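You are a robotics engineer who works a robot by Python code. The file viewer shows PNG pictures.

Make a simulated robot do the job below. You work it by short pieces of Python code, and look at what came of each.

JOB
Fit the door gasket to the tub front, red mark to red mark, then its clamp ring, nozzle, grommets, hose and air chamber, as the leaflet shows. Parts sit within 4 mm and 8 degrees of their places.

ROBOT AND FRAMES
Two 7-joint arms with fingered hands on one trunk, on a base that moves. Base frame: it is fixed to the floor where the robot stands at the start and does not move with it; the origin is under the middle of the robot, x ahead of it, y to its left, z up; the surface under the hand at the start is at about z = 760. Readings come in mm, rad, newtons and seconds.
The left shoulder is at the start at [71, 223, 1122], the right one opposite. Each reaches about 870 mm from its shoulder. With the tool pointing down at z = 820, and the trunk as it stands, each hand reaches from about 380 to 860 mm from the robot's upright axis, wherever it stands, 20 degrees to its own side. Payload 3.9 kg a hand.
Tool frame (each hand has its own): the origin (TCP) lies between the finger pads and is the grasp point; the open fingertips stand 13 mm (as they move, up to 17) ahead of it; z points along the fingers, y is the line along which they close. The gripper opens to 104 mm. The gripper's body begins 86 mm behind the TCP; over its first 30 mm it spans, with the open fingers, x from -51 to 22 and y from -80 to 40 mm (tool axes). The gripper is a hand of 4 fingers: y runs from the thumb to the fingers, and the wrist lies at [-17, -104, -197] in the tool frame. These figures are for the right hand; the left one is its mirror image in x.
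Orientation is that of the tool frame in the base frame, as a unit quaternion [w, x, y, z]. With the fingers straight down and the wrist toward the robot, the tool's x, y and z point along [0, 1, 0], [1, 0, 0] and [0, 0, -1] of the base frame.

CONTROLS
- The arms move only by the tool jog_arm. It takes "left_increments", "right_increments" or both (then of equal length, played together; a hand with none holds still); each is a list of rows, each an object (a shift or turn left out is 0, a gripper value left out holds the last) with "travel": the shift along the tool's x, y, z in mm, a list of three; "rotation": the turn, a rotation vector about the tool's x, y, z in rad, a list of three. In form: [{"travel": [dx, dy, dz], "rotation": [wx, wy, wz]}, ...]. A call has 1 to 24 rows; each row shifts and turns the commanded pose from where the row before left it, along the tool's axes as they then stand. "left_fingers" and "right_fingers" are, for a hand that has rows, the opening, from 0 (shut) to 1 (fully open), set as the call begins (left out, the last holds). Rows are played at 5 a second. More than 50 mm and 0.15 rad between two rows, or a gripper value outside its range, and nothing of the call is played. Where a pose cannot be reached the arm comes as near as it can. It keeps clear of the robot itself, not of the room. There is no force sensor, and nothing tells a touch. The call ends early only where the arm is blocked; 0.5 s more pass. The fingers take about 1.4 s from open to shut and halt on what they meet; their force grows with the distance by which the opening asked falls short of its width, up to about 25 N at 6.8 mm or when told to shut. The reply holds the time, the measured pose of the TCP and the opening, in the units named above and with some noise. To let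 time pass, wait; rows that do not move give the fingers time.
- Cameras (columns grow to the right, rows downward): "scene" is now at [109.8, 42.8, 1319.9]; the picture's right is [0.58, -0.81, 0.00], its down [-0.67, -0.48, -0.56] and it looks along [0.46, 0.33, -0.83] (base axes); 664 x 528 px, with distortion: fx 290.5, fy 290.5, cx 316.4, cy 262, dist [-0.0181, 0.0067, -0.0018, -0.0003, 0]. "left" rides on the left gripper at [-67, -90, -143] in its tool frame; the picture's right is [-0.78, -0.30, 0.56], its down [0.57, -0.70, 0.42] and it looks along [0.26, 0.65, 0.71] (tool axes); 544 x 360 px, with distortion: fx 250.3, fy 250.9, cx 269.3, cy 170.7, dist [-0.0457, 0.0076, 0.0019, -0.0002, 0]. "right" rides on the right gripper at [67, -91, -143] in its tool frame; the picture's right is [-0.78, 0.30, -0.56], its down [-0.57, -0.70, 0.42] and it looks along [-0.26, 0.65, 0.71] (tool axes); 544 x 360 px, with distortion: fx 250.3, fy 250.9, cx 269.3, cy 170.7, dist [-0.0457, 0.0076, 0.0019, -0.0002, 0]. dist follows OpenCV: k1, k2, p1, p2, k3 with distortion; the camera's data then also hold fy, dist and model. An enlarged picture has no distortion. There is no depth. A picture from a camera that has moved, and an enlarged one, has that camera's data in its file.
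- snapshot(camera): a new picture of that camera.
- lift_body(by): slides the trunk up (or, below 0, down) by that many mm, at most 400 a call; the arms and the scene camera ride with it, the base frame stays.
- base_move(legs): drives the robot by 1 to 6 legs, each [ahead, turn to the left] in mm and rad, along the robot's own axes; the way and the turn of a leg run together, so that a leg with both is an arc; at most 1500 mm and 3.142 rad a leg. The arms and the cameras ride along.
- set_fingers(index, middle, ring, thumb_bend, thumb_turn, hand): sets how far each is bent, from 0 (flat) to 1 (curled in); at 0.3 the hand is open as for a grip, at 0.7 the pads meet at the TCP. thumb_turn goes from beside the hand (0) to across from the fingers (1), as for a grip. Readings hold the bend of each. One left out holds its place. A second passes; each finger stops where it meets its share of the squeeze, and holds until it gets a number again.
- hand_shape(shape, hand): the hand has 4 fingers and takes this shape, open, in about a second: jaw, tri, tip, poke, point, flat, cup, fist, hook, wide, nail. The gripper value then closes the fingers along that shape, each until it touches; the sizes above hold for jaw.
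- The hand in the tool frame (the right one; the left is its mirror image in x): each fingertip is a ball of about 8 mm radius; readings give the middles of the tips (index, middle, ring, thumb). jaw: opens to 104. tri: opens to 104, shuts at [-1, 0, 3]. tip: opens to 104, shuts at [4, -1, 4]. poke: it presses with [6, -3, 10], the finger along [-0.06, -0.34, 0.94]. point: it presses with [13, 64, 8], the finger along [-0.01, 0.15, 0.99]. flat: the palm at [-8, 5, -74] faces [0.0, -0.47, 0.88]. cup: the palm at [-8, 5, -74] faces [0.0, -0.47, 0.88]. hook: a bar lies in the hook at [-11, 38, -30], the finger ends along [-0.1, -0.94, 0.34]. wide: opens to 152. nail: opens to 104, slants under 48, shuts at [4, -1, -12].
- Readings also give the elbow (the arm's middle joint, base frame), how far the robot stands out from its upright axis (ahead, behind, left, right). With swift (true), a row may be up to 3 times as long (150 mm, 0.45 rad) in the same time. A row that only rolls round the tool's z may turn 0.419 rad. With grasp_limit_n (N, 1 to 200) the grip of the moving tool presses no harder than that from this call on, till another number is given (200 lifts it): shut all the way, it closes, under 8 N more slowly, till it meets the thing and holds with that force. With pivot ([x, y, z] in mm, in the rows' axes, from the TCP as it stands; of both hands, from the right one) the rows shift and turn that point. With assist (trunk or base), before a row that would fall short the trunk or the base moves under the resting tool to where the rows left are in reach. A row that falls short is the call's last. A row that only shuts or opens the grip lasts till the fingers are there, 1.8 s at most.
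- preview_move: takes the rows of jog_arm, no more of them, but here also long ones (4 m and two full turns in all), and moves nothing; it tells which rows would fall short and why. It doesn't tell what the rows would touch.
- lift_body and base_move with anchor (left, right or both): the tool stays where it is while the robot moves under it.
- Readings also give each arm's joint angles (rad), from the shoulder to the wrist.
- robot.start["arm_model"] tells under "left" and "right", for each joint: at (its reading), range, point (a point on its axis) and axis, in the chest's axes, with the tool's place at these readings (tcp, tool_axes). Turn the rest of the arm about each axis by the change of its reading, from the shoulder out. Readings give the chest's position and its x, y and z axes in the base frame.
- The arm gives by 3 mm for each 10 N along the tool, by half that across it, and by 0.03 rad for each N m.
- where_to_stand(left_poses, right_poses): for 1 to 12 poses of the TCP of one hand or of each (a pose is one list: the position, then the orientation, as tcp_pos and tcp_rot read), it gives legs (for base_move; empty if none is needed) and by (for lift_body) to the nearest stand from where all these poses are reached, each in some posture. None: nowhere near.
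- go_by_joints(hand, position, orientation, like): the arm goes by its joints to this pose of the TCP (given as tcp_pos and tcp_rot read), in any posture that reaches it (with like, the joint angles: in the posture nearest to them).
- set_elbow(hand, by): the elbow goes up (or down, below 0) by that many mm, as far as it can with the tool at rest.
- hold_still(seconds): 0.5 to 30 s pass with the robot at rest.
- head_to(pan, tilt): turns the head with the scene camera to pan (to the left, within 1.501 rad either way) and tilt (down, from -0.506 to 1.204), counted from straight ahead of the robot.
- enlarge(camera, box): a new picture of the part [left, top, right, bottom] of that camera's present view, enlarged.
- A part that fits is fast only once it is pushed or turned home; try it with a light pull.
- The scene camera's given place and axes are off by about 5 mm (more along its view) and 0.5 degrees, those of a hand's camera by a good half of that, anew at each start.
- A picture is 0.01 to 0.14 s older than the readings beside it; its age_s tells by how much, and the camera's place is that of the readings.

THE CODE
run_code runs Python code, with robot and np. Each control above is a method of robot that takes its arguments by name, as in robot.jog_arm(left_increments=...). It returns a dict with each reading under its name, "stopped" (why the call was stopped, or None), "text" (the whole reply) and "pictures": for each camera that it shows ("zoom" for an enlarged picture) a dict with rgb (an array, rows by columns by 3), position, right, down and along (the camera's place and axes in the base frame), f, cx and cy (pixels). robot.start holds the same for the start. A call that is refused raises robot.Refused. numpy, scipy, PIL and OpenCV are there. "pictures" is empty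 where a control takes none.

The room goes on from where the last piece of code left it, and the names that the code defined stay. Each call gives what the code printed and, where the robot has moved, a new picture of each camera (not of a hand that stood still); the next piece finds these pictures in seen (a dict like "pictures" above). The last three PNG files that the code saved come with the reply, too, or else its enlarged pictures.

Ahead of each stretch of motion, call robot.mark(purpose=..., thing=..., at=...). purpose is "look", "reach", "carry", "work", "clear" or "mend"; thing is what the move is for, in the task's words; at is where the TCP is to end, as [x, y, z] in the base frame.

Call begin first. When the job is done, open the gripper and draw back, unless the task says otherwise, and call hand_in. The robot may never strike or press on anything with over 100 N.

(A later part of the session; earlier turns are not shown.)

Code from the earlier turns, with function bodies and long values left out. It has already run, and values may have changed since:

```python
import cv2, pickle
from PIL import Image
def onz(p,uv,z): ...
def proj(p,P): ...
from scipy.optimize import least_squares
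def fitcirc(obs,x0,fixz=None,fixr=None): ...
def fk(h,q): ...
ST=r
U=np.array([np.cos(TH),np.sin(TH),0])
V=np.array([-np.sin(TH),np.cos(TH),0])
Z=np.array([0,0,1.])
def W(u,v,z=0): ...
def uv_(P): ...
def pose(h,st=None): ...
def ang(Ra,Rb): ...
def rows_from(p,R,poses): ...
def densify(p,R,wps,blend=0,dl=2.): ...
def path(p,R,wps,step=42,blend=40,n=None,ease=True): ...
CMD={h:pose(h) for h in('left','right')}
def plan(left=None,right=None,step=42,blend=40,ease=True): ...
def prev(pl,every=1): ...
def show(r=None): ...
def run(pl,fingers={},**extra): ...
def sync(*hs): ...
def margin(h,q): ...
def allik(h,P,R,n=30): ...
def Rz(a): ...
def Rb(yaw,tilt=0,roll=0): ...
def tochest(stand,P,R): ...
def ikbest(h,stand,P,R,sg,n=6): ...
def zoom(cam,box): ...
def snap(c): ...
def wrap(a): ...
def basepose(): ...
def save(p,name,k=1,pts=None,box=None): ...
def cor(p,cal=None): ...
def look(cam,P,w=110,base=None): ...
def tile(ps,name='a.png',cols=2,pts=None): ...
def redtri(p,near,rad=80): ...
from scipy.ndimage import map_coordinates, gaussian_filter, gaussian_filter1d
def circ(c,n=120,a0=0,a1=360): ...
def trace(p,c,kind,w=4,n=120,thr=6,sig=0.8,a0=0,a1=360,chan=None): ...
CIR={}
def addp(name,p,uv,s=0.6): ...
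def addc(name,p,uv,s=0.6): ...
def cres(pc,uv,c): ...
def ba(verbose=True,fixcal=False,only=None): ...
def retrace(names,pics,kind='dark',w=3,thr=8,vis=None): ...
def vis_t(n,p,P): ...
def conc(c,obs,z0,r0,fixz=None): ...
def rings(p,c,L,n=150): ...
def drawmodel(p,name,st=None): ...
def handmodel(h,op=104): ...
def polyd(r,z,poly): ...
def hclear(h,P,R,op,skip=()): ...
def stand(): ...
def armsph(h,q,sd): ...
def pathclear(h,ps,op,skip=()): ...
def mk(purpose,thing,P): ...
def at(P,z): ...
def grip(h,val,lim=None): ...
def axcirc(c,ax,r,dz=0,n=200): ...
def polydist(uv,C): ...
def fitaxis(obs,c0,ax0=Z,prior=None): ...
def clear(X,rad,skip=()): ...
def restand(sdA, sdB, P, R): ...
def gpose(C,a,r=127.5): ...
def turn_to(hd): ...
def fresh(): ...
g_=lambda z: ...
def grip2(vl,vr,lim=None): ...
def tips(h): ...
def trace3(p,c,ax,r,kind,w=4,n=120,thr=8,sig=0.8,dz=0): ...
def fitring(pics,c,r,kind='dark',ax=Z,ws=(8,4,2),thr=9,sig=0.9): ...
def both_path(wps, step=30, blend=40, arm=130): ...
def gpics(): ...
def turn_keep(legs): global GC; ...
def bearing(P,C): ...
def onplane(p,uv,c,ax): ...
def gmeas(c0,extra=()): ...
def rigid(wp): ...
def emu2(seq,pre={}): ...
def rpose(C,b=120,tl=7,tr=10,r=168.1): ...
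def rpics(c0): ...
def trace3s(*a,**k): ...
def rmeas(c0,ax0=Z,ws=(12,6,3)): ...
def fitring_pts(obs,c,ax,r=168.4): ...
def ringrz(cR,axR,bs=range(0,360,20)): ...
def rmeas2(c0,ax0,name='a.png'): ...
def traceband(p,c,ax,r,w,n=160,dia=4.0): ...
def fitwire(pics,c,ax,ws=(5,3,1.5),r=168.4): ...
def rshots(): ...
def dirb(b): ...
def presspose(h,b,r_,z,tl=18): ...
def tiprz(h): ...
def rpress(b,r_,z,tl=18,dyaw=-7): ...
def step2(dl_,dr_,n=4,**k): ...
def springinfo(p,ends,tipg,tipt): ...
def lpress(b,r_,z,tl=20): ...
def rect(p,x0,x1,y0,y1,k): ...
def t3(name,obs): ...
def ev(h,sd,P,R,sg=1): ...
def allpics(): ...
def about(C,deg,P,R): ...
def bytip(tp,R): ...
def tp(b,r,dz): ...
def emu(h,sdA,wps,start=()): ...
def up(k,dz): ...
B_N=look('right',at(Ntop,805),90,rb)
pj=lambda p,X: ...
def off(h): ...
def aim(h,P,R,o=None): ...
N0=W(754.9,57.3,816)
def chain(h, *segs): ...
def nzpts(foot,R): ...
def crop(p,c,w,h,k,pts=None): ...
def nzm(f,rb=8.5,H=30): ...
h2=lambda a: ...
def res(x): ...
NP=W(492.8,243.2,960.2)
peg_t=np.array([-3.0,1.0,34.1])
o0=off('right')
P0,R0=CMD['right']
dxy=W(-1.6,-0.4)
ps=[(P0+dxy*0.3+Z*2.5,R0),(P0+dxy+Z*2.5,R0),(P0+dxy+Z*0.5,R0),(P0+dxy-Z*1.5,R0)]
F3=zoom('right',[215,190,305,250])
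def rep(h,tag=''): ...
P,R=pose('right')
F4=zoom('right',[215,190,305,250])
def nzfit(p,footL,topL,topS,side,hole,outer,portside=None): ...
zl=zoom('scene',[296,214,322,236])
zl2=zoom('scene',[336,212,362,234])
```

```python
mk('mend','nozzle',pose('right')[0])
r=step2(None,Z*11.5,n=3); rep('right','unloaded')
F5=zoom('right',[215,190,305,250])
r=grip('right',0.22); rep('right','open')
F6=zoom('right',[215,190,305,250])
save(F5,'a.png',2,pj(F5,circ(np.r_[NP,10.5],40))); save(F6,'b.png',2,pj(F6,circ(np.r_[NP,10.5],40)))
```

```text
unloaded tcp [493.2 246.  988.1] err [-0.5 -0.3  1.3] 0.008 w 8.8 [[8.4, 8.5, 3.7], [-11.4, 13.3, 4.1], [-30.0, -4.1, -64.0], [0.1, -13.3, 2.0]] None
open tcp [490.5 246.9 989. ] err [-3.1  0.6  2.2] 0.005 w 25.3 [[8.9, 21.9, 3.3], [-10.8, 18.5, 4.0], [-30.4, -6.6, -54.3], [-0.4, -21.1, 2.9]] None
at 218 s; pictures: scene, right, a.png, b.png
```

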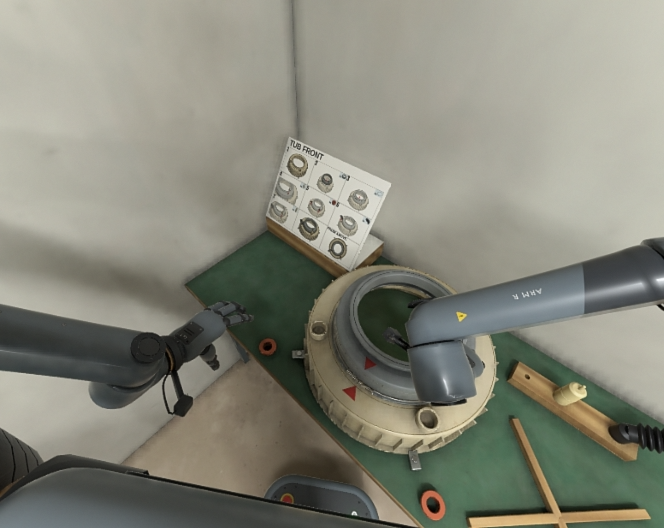

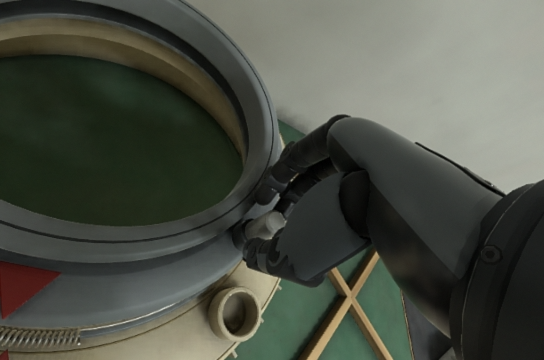

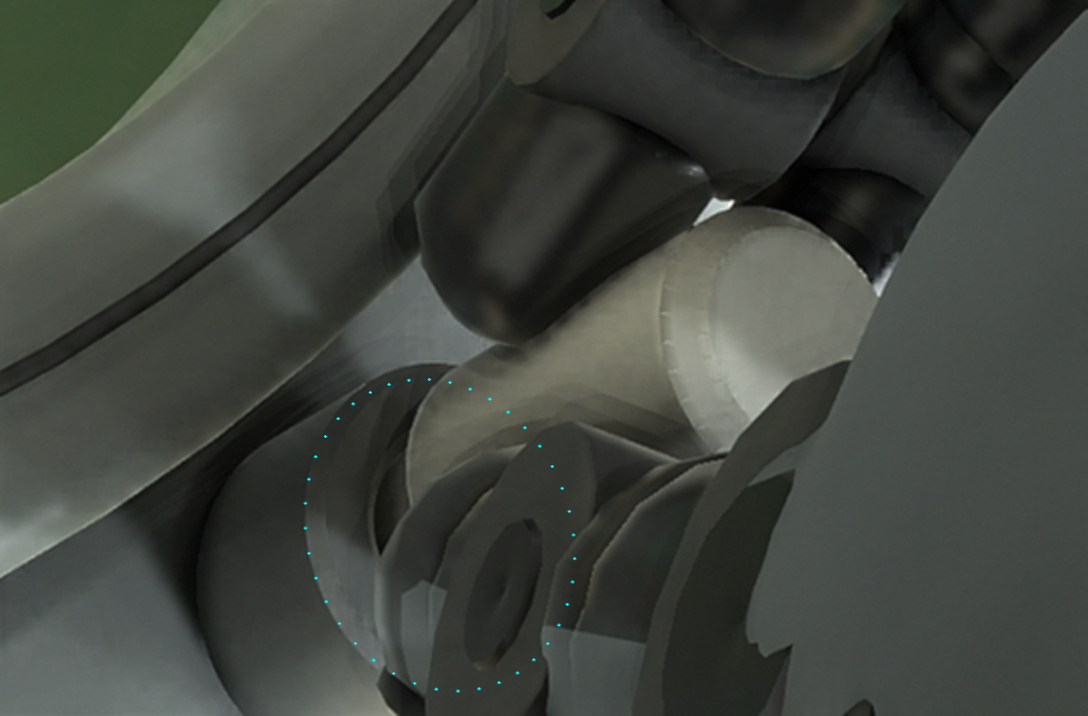

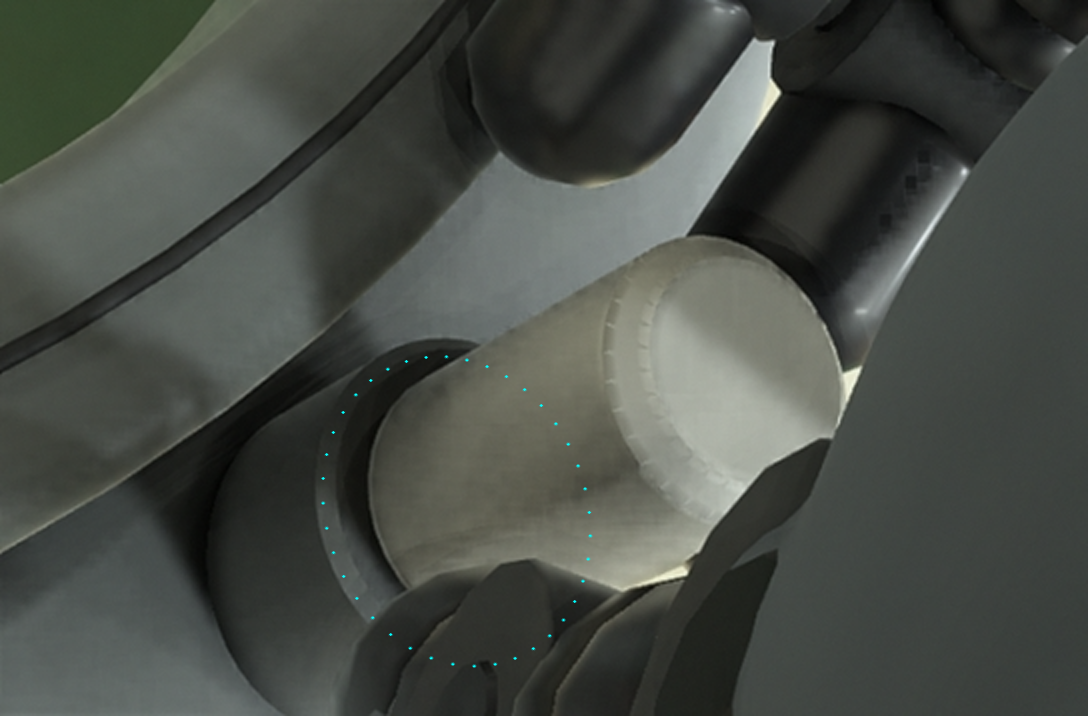

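```python
pc=cor(F6)
footL=h2([(440,368),(405,392),(380,430),(370,480),(378,535),(403,582)]); topL=h2([(660,245),(630,272),(610,315),(605,365),(614,415),(640,465),(690,510)]); topS=h2([(700,236),(745,247),(790,280),(825,330),(843,390)])
outer=h2([(335,470),(343,420),(372,375),(420,350),(460,347),(340,540),(362,590)])
cc=fitcirc([(pc,outer)],np.r_[NP,10.5],fixz=960.2,fixr=10.55)[0]; print('port',uv_(cc[:3]).round(1))
def res(x):
    c=cc[:3]+Z*x[0]; ax=np.array([x[1],x[2],1.])
    return np.concatenate([polydist(footL,proj(pc,axcirc(c,ax,8.95,0.5))),polydist(topL,proj(pc,axcirc(c,ax,8.95,28))),polydist(topS,proj(pc,axcirc(c,ax,8.45,29.3)))])
s=least_squares(res,[0,0,0],x_scale=[1,.03,.03]); print('gap',s.x[0].round(1),'tilt',np.degrees(uv_(np.r_[s.x[1:],0])[:2]).round(1),np.abs(s.fun).mean().round(2))
sp=np.array([at(cc,985)+dirb(235.4)*t for t in range(0,33,4)])
r6=snap('right'); zz=zoom('right',[220,180,380,300]); save(zz,'a.png',2,pj(zz,sp)); s6=snap('scene'); save(s6,'b.png',3,pj(s6,sp),[340,280,540,460])
```

```text
port [493.6 242.6 960.2]
gap 1.3 tilt [-0.3 -1.6] 1.12
at 218 s; pictures: a.png, b.png
```

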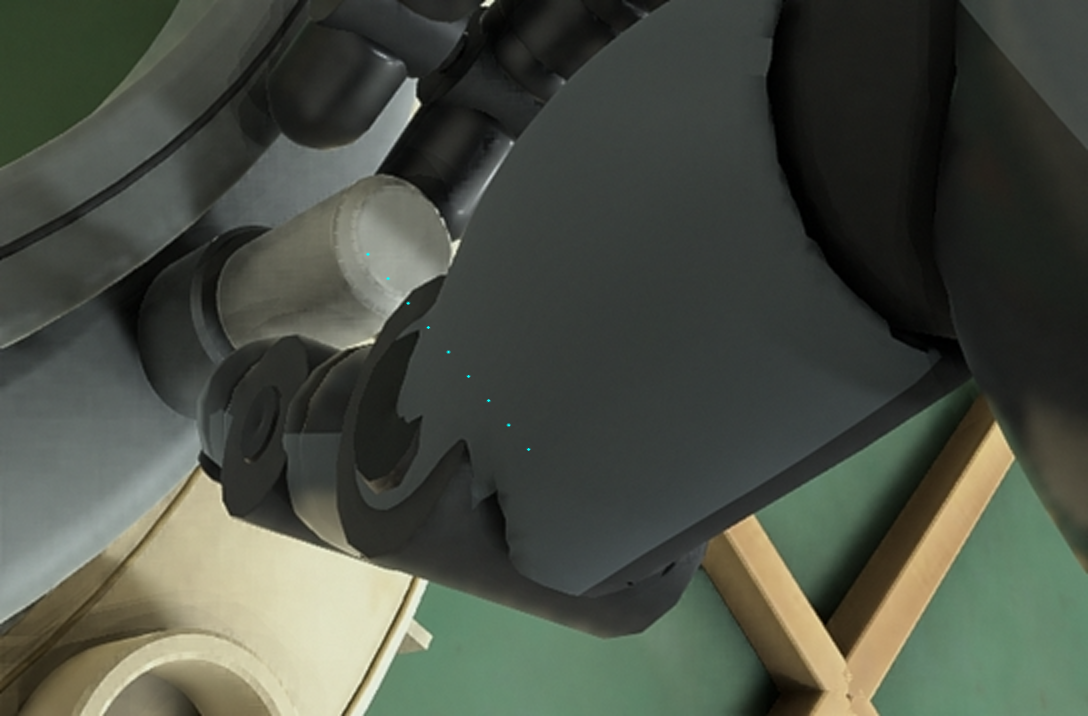

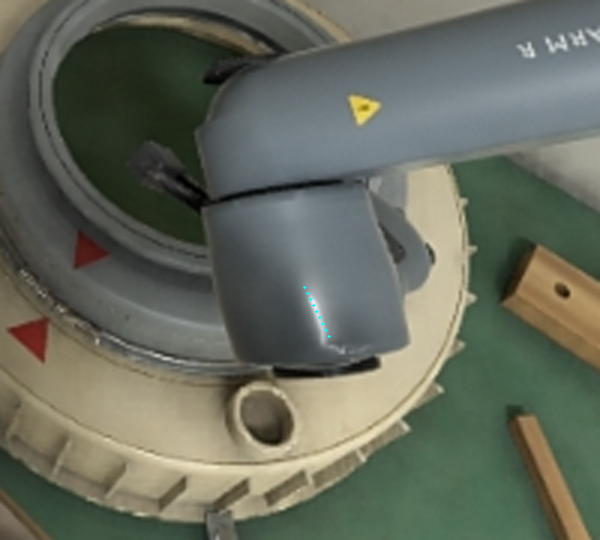

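```python
def unwrap_top(p,c,z0,rr=(5.5,9.6)):
    pc=cor(p); b=np.arange(0,360,0.25); rs=np.linspace(rr[0],rr[1],60); out=[]
    for r_ in rs:
        zz_=z0-np.clip(r_-6.8,0,3)*0.85
        X=np.array([c[0],c[1],zz_])+r_*(np.outer(np.cos(np.radians(b)),U)+np.outer(np.sin(np.radians(b)),V))
        uv=proj(pc,X); out.append(map_coordinates(p['rgb'].astype(float).mean(2),[uv[:,1],uv[:,0]],order=3))
    return np.array(out)
F7=zoom('right',[255,200,305,235])
def topc(p,pts,z,r=8.95): return fitcirc([(cor(p),pts)],np.r_[N0 if z<900 else NP,r],fixz=z,fixr=r)[0]
cF=topc(F6,topL,989.5)
im1=unwrap_top(F7,cF,991.5); im0=unwrap_top(B_N,onz(cor(B_N),np.array([311,172.]),816),816)
def nrm(a): a=a-gaussian_filter1d(a,30,axis=1); return np.clip(128+a*10,0,255)
img=np.r_[nrm(im0),np.zeros((6,1440)),nrm(im1)][:,0:880].astype(np.uint8); img=cv2.cvtColor(cv2.resize(img,None,fx=1.5,fy=3),cv2.COLOR_GRAY2RGB)
for k in range(20): cv2.line(img,(int((0.2+k*11.25)*6),170),(int((0.2+k*11.25)*6),185),(255,0,0),1); cv2.line(img,(int((10.4+k*11.25)*6),188),(int((10.4+k*11.25)*6),205),(0,255,0),1)
Image.fromarray(img).save('a.png'); save(F7,'b.png',2)
```

```text
at 218 s; pictures: a.png, b.png
```

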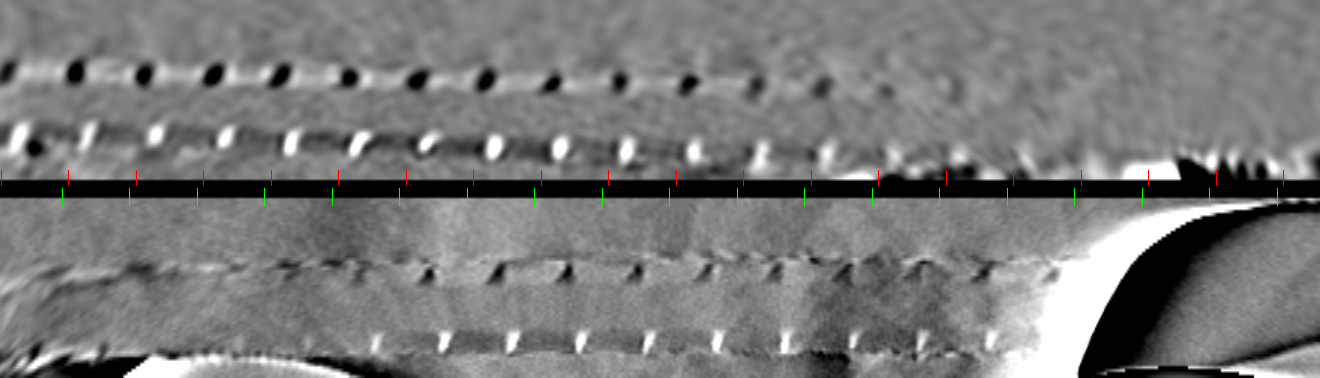

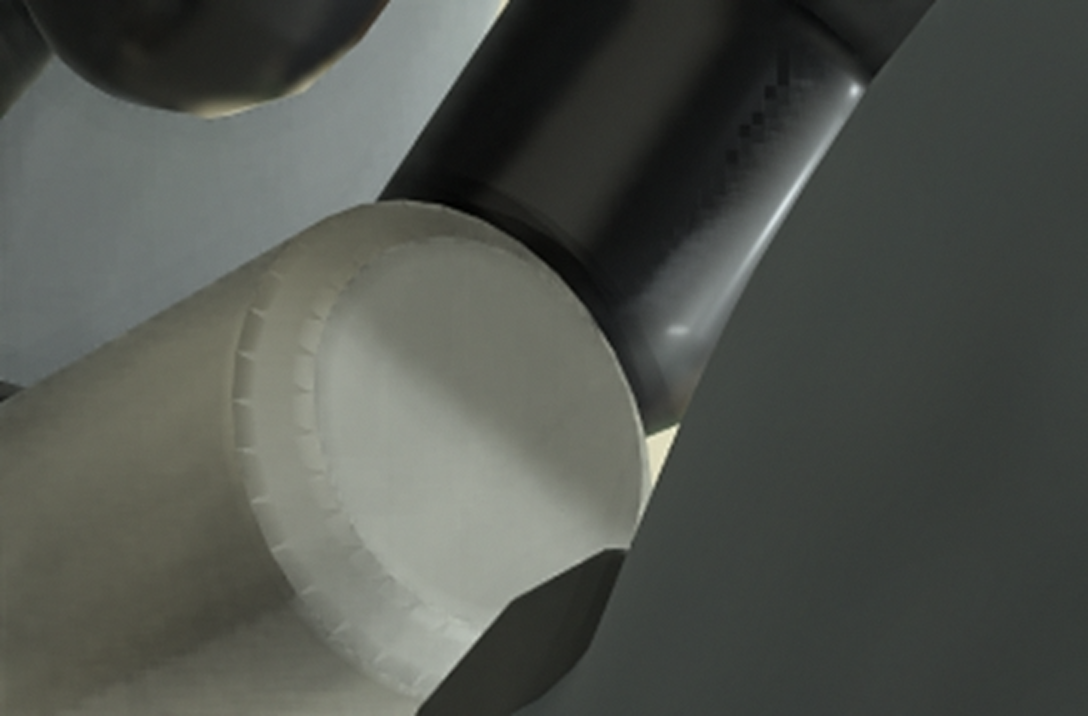

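```python
P0,R0=CMD['right']; PNup=(P0.copy(),R0.copy())
w=[(P0+Z*22,R0),(P0+Z*26+R0@np.array([-30,-6,0]),R0)]
mk('look','nozzle',w[-1][0])
r=run({'right':path(P0,R0,w,n=4,blend=8)},{'right':0.55}); rep('right')
r7=snap('right'); G1=look('right',at(cF,982)+dirb(235)*10,110,r7); sp=np.array([at(cF,985)+dirb(235.4)*t for t in range(0,33,4)])
save(G1,'a.png',2,pj(G1,sp)); s7=snap('scene'); save(s7,'b.png',3,pj(s7,sp),[340,280,540,460])
```

```text
tcp [ 477.9  219.8 1014.1] err [-2.3  1.1  1.3] 0.002 w 55.7 [[9.8, 36.0, 4.4], [-11.1, 36.0, 3.3], [-30.4, -6.6, -54.3], [-0.4, -38.8, 3.0]] None
at 219 s; pictures: scene, right, a.png, b.png
```

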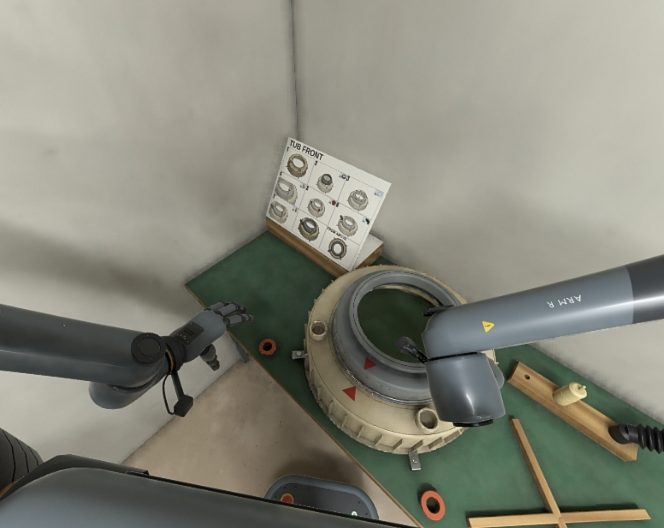

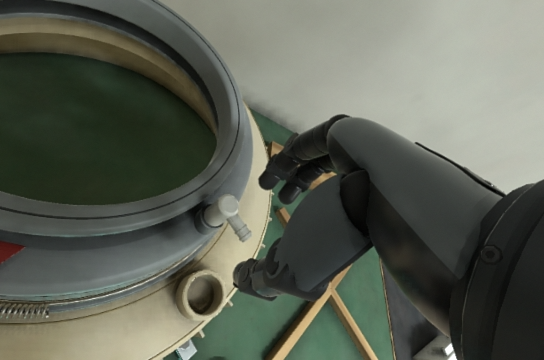

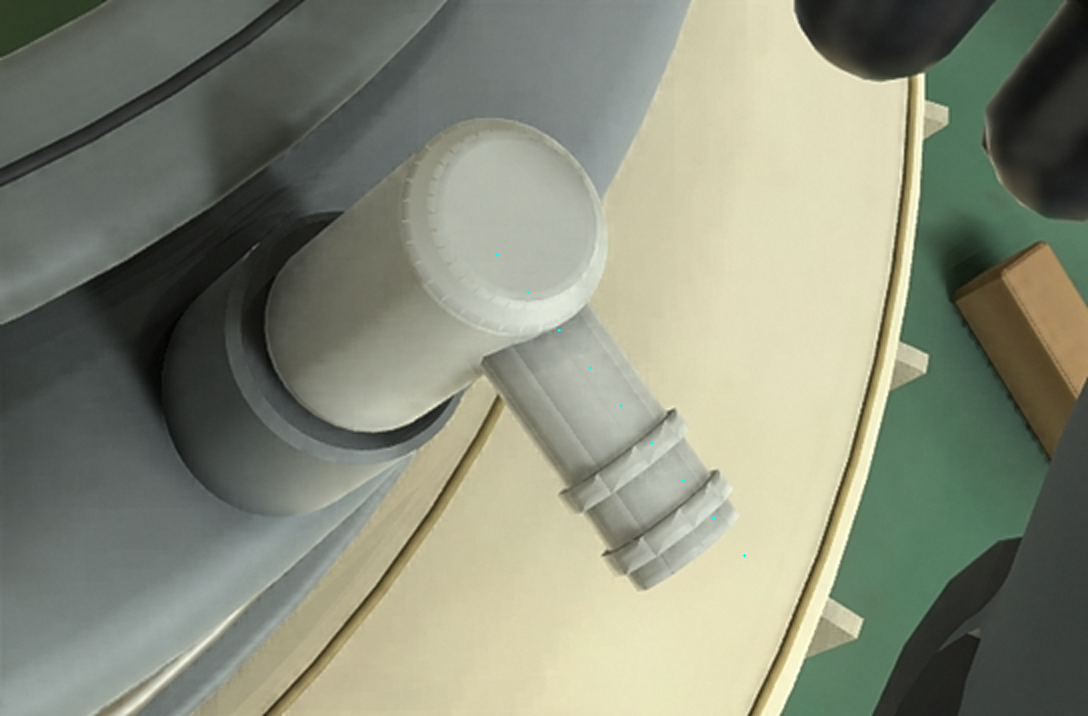

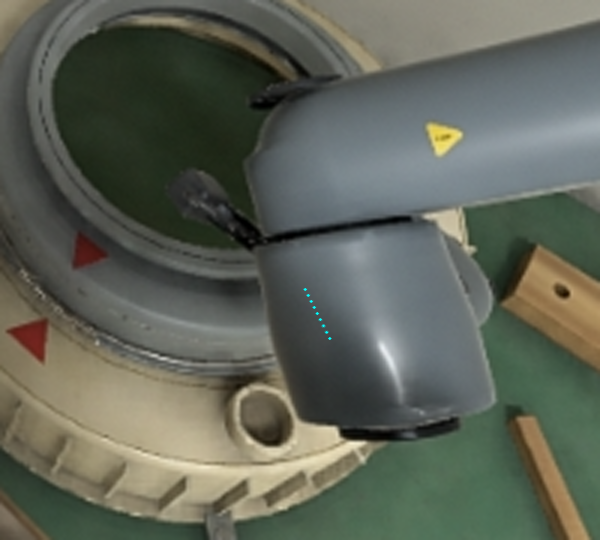

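```python
pc=cor(G1)
for e in([(484,364),(566,484)],[(590,308),(667,410)],[(537,336),(686,551)]):
    a,b=onz(pc,h2(e),984.5); print(round(bearing(b,a)%360,1))
topc_=onz(pc,h2([(516,215)]),991.5)[0]; endc=onz(pc,h2([(688,553)]),985)[0]; print(uv_(topc_).round(1),uv_(endc).round(1),bearing(endc,topc_)%360)
ftL=h2([(300,250),(275,280),(266,325),(277,372),(310,410),(360,431),(400,425)]); outer=h2([(262,250),(243,290),(240,335),(255,385),(295,428),(350,450),(400,443),(440,415)])
cc=fitcirc([(pc,outer)],np.r_[NP,10.5],fixz=960.2)[0]; print('port',uv_(cc[:3]).round(1),cc[3])
for z in(960.7,962,963): print(z,uv_(fitcirc([(pc,ftL)],np.r_[NP,9],fixz=z)[0][:3]).round(1))
pR=look('right',CIR['pRi'][:3],110,r7); save(pR,'a.png',2,pj(pR,circ(CIR['pRi'],40)))
```

```text
229.6
232.6
230.0
[494.  243.3 991.5] [474.1 220.5 985. ] 228.77460996429573
port [494.3 243.6 960.2] 10.790765331691874
960.7 [494.2 243.1 960.7]
962 [493.7 243.5 962. ]
963 [493.2 243.8 963. ]
at 219 s; pictures: a.png
```

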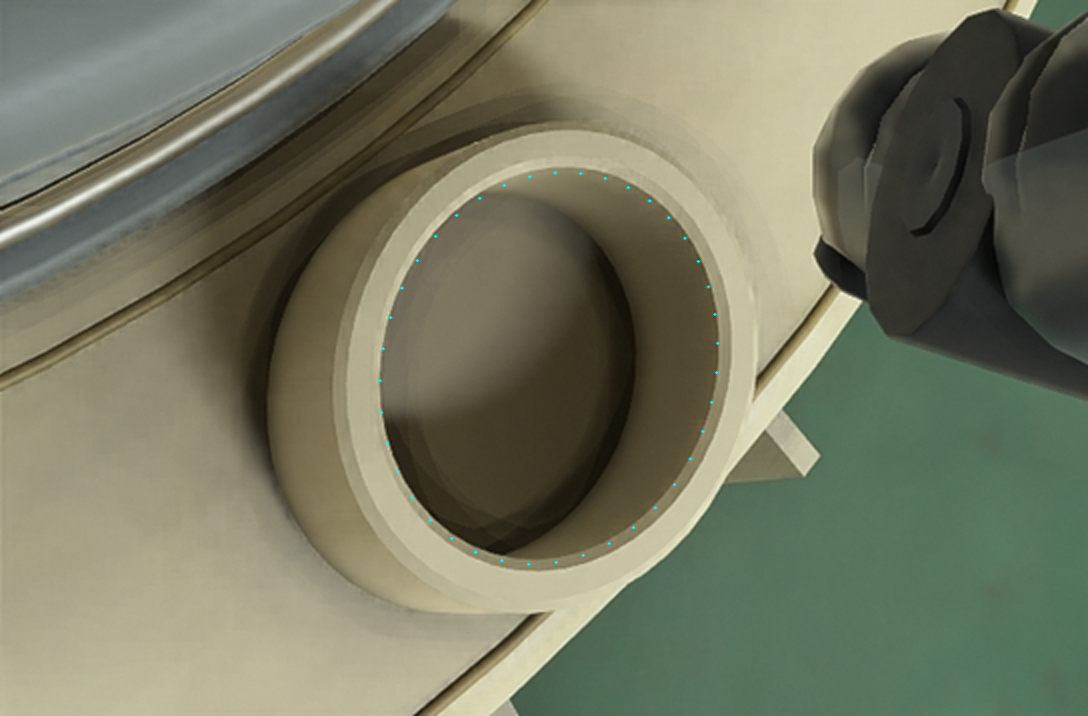

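```python
NA=W(493.9,243.3,0); Rg=Rz(-6.0)@PNup[1]; ct=np.array([-2.8,1.3,0])
tg=at(NA,985.5)-Rg@ct; o=off('right')
mk('mend','nozzle',tg)
P0,R0=CMD['right']
w=[(tg+Z*25-o,Rg),(tg-o,Rg)]
r=run({'right':path(P0,R0,w,n=6,blend=6)},{'right':0.27}); rep('right'); e=pose('right')[0]-tg; print(uv_(e).round(1))
if np.abs(e).max()>1.2:
    r=step2(None,-e,n=1); rep('right'); print(uv_(pose('right')[0]-tg).round(1))
ofree=off('right')
r=grip('right',0,18); rep('right','grip')
P0,R0=CMD['right']; Pm_,_=pose('right')
ps=[]
for a in(3,6.2):
    Pn,_=about(NA,a,Pm_,R0); ps.append((P0+Pn-Pm_,Rz(a)@R0))
r=run({'right':ps}); rep('right','turned')
F8=zoom('right',[215,190,305,250]); F9=zoom('right',[255,200,305,235]); save(F8,'a.png',2)
im1=unwrap_top(F9,NA,991.5)
img=np.r_[nrm(im0),np.zeros((6,1440)),nrm(im1)][:,0:880].astype(np.uint8); img=cv2.cvtColor(cv2.resize(img,None,fx=1.5,fy=3),cv2.COLOR_GRAY2RGB)
for k in range(20): cv2.line(img,(int((0.2+k*11.25)*6),170),(int((0.2+k*11.25)*6),185),(255,0,0),1); cv2.line(img,(int((10.4+k*11.25)*6),188),(int((10.4+k*11.25)*6),205),(0,255,0),1)
Image.fromarray(img).save('b.png')
```

```text
tcp [494.3 245.1 988.5] err [-1.6 -0.2  4.3] 0.011 w 28.9 [[9.7, 22.1, 3.7], [-10.9, 20.5, 4.1], [-29.9, -8.2, -54.1], [0.4, -23.6, 3.4]] None
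[ 0.6 -1.3  3. ]
 tcp [494.2 245.3 988.8] err [-1.2 -1.3  7.6] 0.016 w 28.4 [[9.4, 22.5, 3.5], [-10.9, 20.5, 4.1], [-29.9, -8.2, -54.1], [0.4, -23.6, 3.4]] None
[ 0.5 -1.1  3.3]
grip tcp [496.9 244.5 990.2] err [ 1.6 -2.1  9. ] 0.027 w 14.8 [[8.3, 18.0, 5.7], [-11.4, 12.8, 4.0], [-29.9, -8.2, -54.1], [-0.2, -19.5, 2.9]] None
turned tcp [495.5 246.3 988.5] err [ 0.3 -0.6  7.3] 0.019 w 11.1 [[7.0, 8.2, 3.1], [-10.6, 11.2, 2.4], [-29.8, -7.5, -56.9], [-0.6, -15.1, 1.2]] None
at 224 s; pictures: scene, right, a.png, b.png
```

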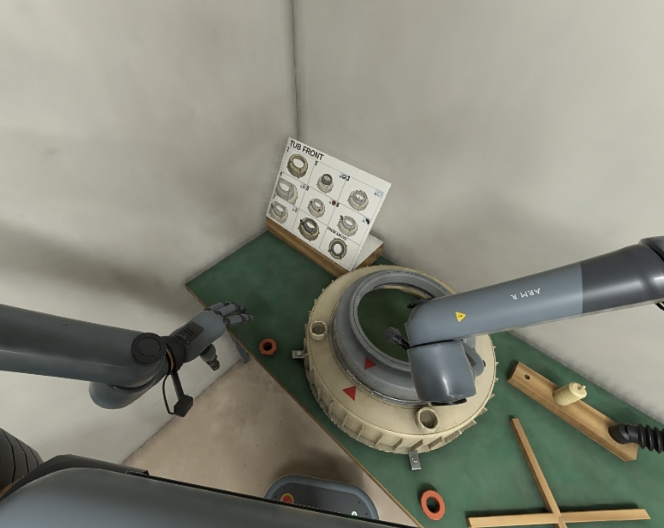

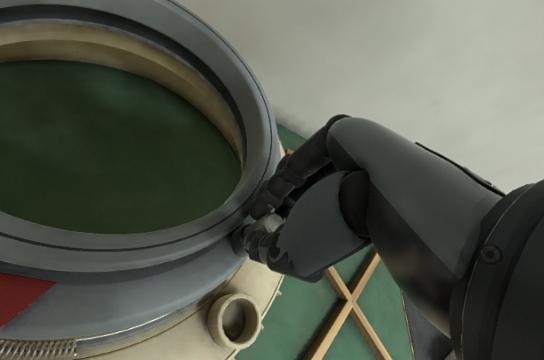

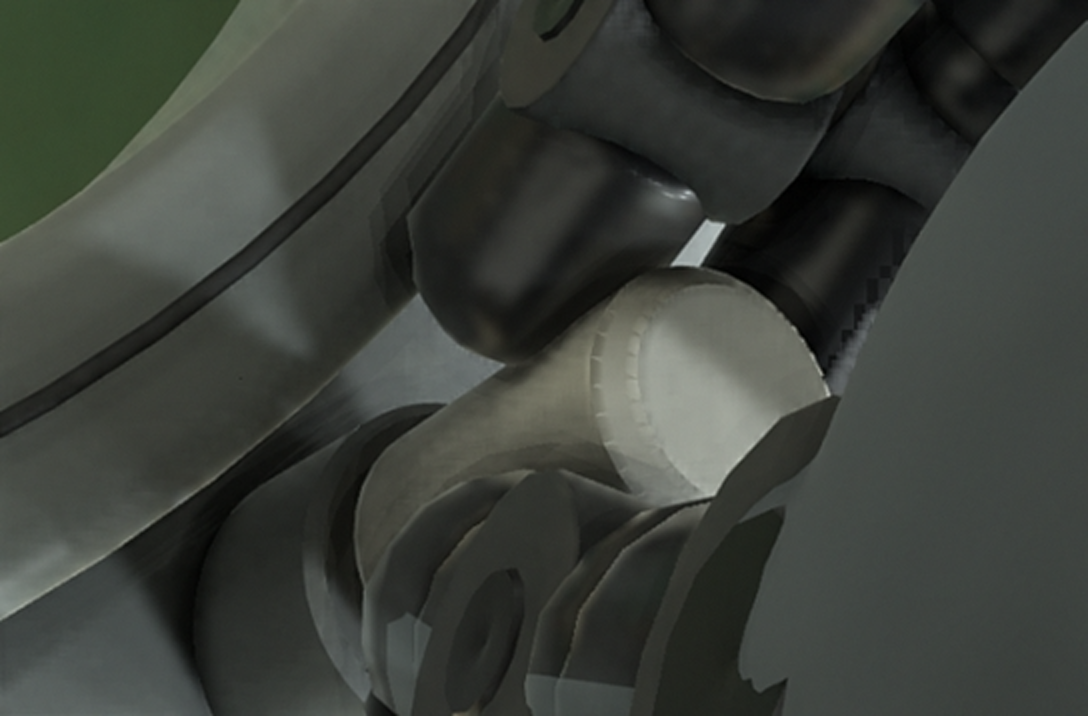

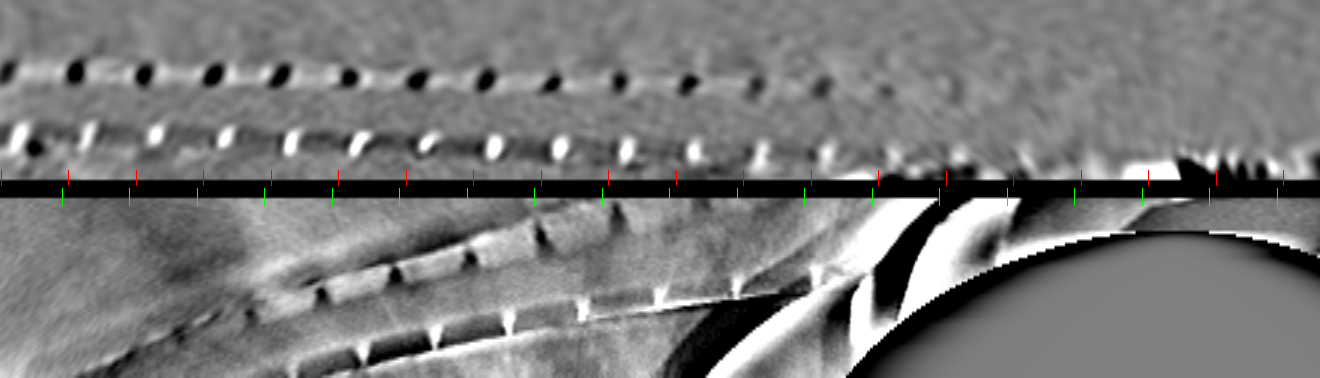

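```python
mk('work','nozzle',pose('right')[0]+Z*2)
r=step2(None,Z*10.5,n=4); rep('right','pull')
F10=zoom('right',[215,190,305,250]); save(F10,'a.png',2)
```

```text
pull tcp [495.5 248.6 991.8] err [0.3 1.7 0.1] 0.004 w 8.5 [[7.0, 8.2, 3.1], [-11.0, 11.0, 4.6], [-30.9, -5.3, -63.8], [-0.6, -15.1, 1.2]] None
at 225 s; pictures: scene, right, a.png
```

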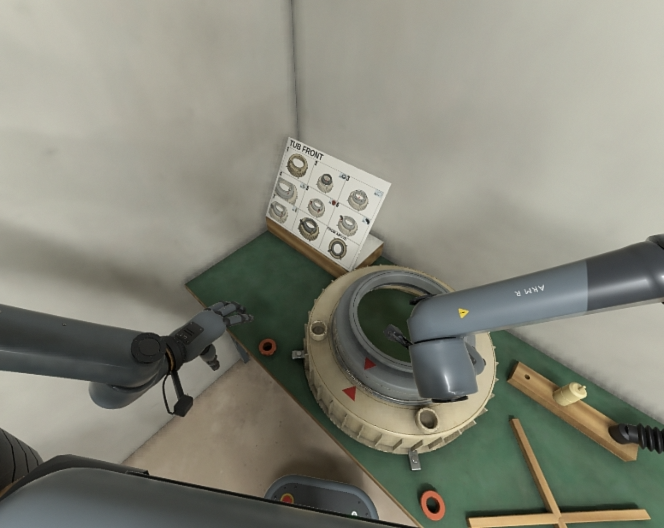

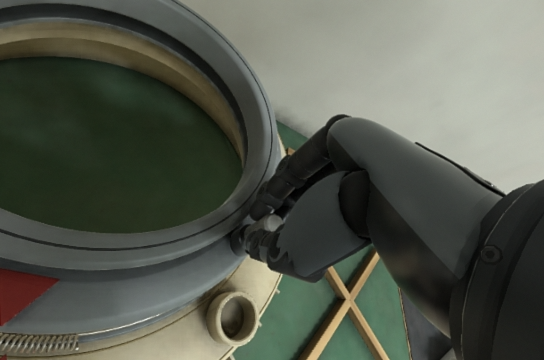

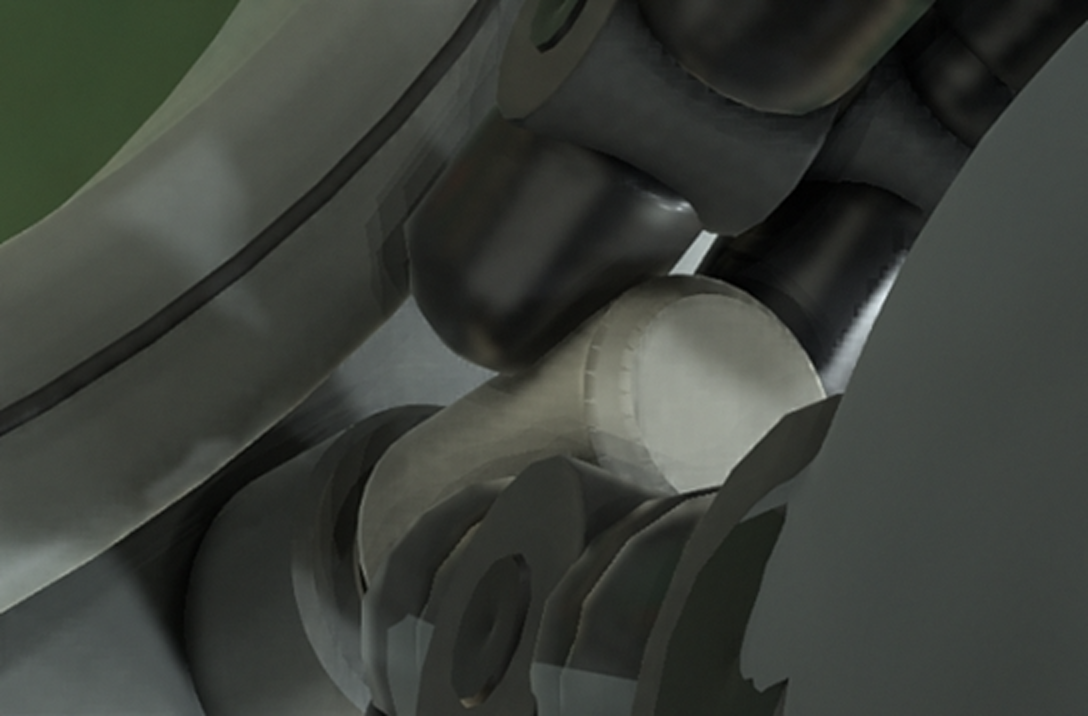

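```python
def ticks(p,pts,z):
    c=fitcirc([(cor(p),h2(pts))],np.r_[NP,8.95],fixz=z-2,fixr=8.95)[0]
    im1=unwrap_top(p,c,z)
    img=np.r_[nrm(im0),np.zeros((6,1440)),nrm(im1)][:,0:880].astype(np.uint8); img=cv2.cvtColor(cv2.resize(img,None,fx=1.5,fy=3),cv2.COLOR_GRAY2RGB)
    for k in range(20): cv2.line(img,(int((0.2+k*11.25)*6),170),(int((0.2+k*11.25)*6),185),(255,0,0),1); cv2.line(img,(int((10.4+k*11.25)*6),188),(int((10.4+k*11.25)*6),205),(0,255,0),1)
    return img,c
i1,c1=ticks(F10,[(640,283),(610,308),(590,345),(583,390),(590,435),(610,475),(690,273),(740,285),(785,318),(815,370)],993)
i2,c2=ticks(F8,[(645,274),(615,298),(595,338),(590,385),(597,430),(617,470),(695,266),(745,280),(790,315),(822,370)],991.5)
i3,c3=ticks(F6,[(660,245),(630,272),(610,315),(605,365),(614,415),(640,465),(700,236),(745,247),(790,280),(825,330),(843,390)],991.5)
print(uv_(c1[:3]),uv_(c2[:3]),uv_(c3[:3]))
Image.fromarray(np.r_[i3,i2[180:],i1[180:]]).save('a.png')
```

```text
[496.113 241.579 991.   ] [496.41  242.734 989.5  ] [493.595 241.703 989.5  ]
at 225 s; pictures: a.png
```

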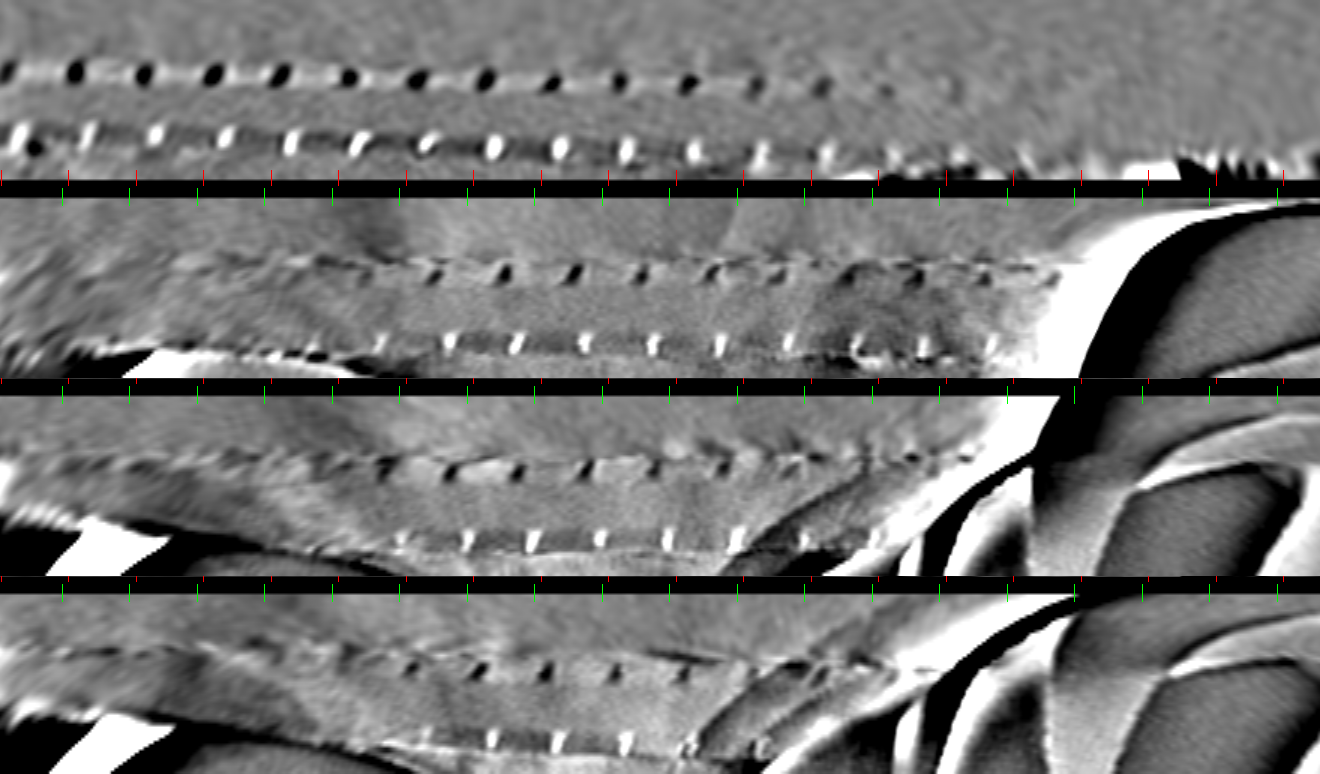

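```python
P0,R0=CMD['right']
r=step2(None,W(1.4,-1.3,-2.3),n=1); rep('right','down')
r=grip('right',0.25); rep('right','open')
NA=W(493.7,243.0,0); PNg=pose('right')
o=off('right'); tt=np.array(ST['right_fingertips'][3]); P0,R0=CMD['right']
top=at(NA,991.5+8+4)-R0@tt
mk('work','nozzle',top-Z*4)
w=[(at(P0,top[2]-o[2]),R0),(top-o,R0)]
r=run({'right':path(P0,R0,w,n=4,blend=4)}); rep('right','over'); print('thumb',uv_(tips('right')[3]).round(1))
F11=look('right',at(NA,978),110); save(F11,'a.png',2,pj(F11,np.r_[tips('right'),circ(np.r_[at(NA,991.5),6.8],20)]))
```

```text
down tcp [495.3 247.5 989.8] err [-1.3  1.9  0.4] 0.005 w 8.5 [[6.8, 6.7, 4.0], [-10.4, 10.9, 2.9], [-29.9, -3.5, -64.4], [-0.6, -15.1, 1.2]] None
open tcp [495.3 247.4 989.6] err [-1.3  1.8  0.2] 0.002 w 25.9 [[9.3, 21.8, 4.0], [-10.6, 19.9, 4.0], [-29.9, -7.1, -54.7], [-0.4, -21.4, 3.0]] None
over tcp [ 514.3  237.6 1006.1] err [-1.5  1.4 -0.2] 0.005 w 25.9 [[9.3, 21.8, 4.0], [-10.6, 19.9, 4.0], [-30.6, -6.9, -53.3], [-0.4, -25.1, 3.5]] None
thumb [ 489.9  243.5 1002.7]
at 228 s; pictures: scene, right, a.png
```

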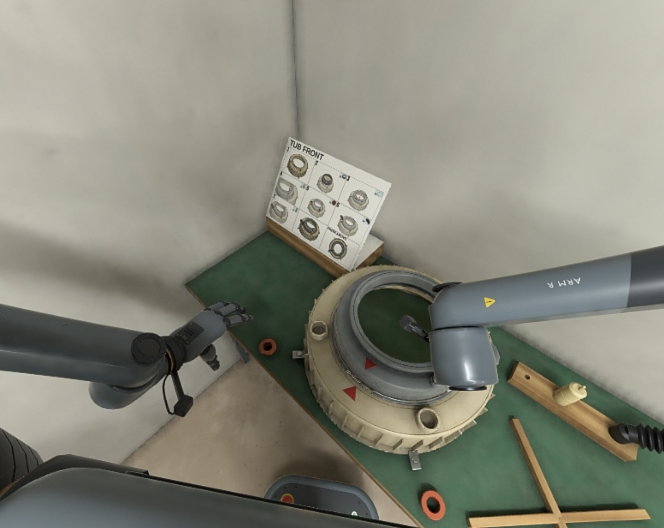

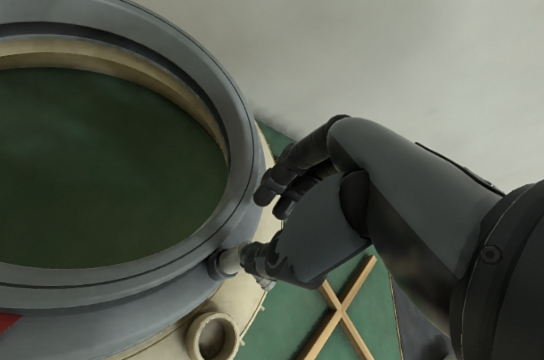

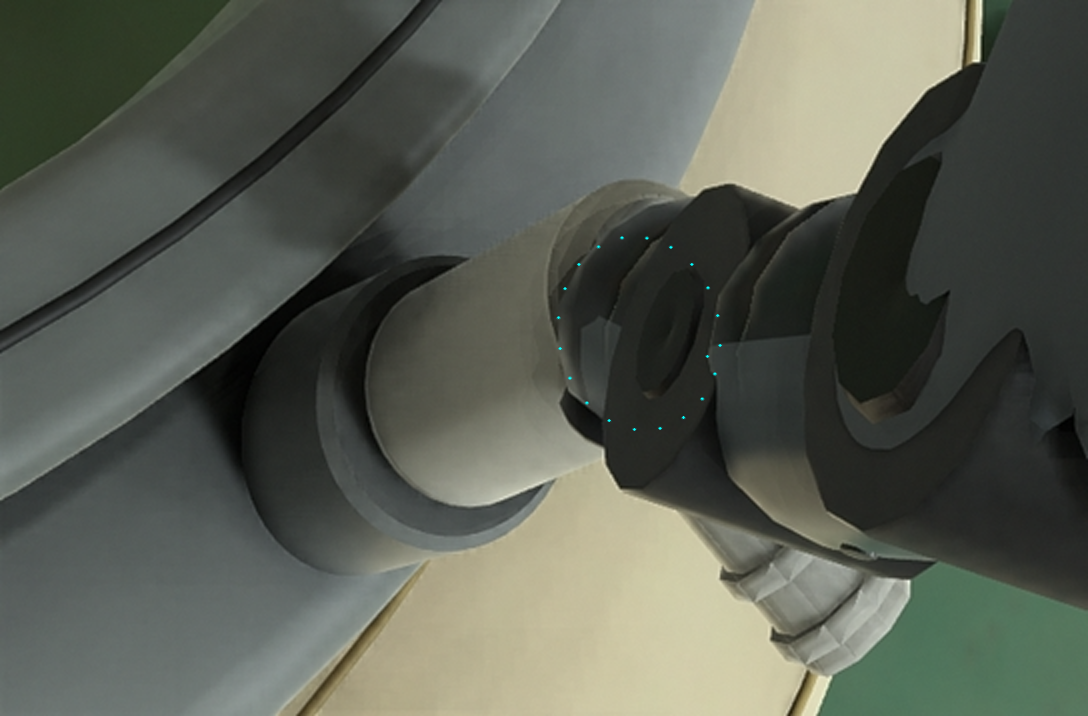

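```python
pc=cor(F11)
cT=fitcirc([(pc,h2([(630,180),(590,195),(560,232),(547,280),(550,330)]))],np.r_[NP,9],fixz=989.5,fixr=8.95)[0]
endc=onz(pc,h2([(866,640)]),985)[0]; print(uv_(cT[:3]).round(1),uv_(endc).round(1),(bearing(endc,cT)%360).round(1))
d=at(cT,0)-at(tips('right')[3],0); print(uv_(d))
P0,R0=CMD['right']; d=W(4.5,0.3)
ps=[(P0+d,R0)]+[(P0+d-Z*z,R0) for z in(3,6,9,12,14)]
r=run({'right':ps}); rep('right','press'); print('thumb',uv_(tips('right')[3]).round(1))
F12=look('right',at(NA,978),110); save(F12,'a.png',2)
```

```text
[496.8 241.3 989.5] [477.9 216.7 985. ] 232.4
[ 6.879 -2.173  0.   ]
press tcp [ 512.5  239.4 1004.3] err [-7.8  3.  12. ] 0.026 w 27.0 [[9.3, 21.8, 4.0], [-10.6, 19.9, 4.0], [-30.6, -6.9, -53.3], [-0.6, -25.3, 2.7]] None
thumb [ 487.8  245.1 1002.2]
at 230 s; pictures: scene, right, left, a.png
```

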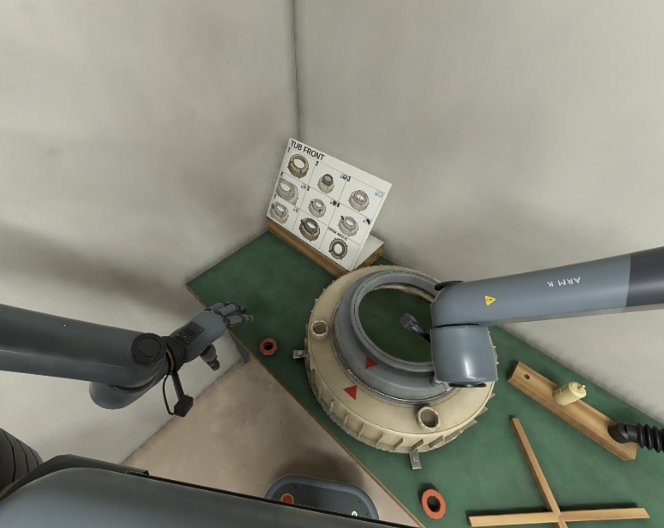

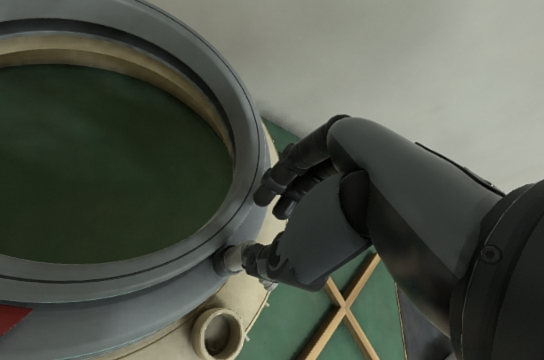

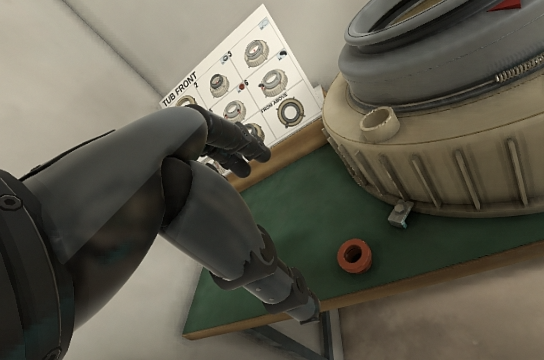

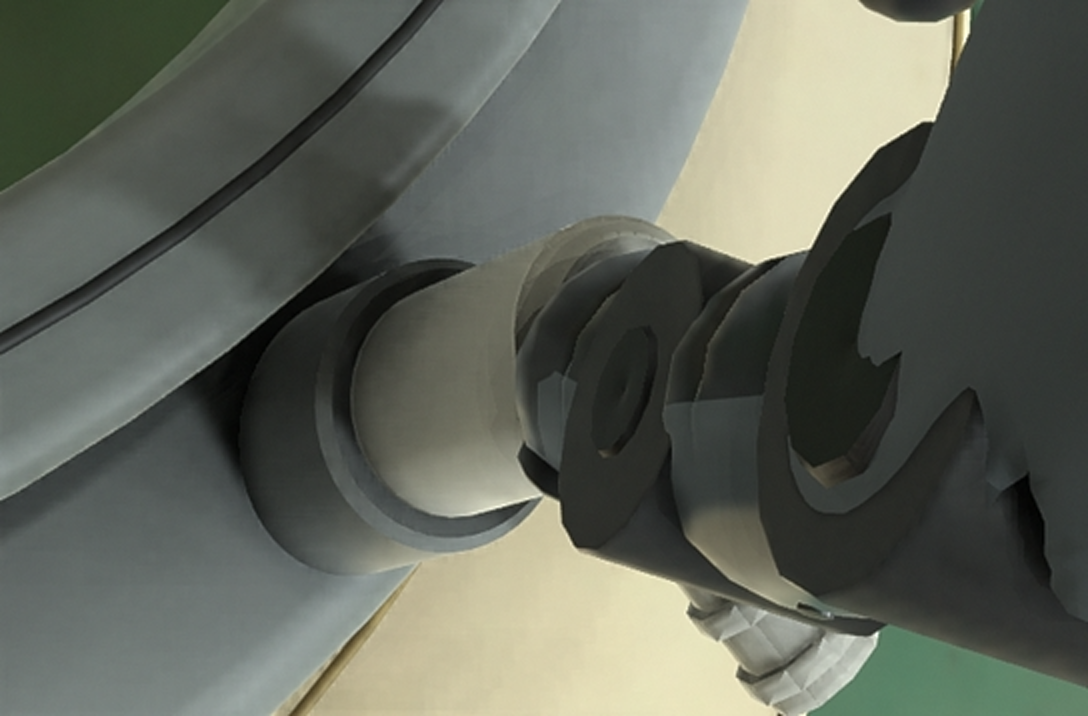

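```python
P0,R0=CMD['right']; o=W(-1.5,1.5,0.3)
NA=W(494.0,243.0,0); tg=at(NA,990.5)-R0@np.array([-2.8,0.5,0])
w=[(P0+Z*12+W(-6,0),R0),(P0+Z*18+W(-9,0),R0),(at(tg-o,P0[2]+18),R0),(tg-o,R0)]
r=run({'right':path(P0,R0,w,n=7,blend=3)}); rep('right','around'); print(uv_(pose('right')[0]-tg).round(1))
F13=zoom('right',[215,190,305,250]); of_=off('right')
r=grip('right',0,15); rep('right','grip')
r=step2(None,Z*4.5,n=3); rep('right','pull')
F14=zoom('right',[215,190,305,250]); save(F13,'a.png',2); save(F14,'b.png',2)
```

```text
around tcp [495.5 244.3 989.9] err [-0.3 -0.  -0.3] 0.002 w 24.3 [[9.3, 21.8, 4.0], [-10.6, 19.9, 4.0], [-30.6, -6.9, -53.3], [-0.5, -21.6, 3.4]] None
[ 1.2 -1.5 -0.6]
grip tcp [495.4 244.2 989.7] err [-0.3 -0.1 -0.5] 0.003 w 9.1 [[8.0, 10.4, 4.7], [-11.3, 12.1, 3.3], [-30.7, -6.1, -62.8], [0.2, -13.9, 2.9]] None
pull tcp [496.5 244.  995.8] err [ 0.8 -0.4  1.1] 0.004 w 9.0 [[8.0, 10.4, 4.7], [-10.8, 12.9, 3.9], [-30.3, -3.6, -65.0], [0.5, -13.2, 3.1]] None
at 235 s; pictures: scene, right, left, a.png, b.png
```

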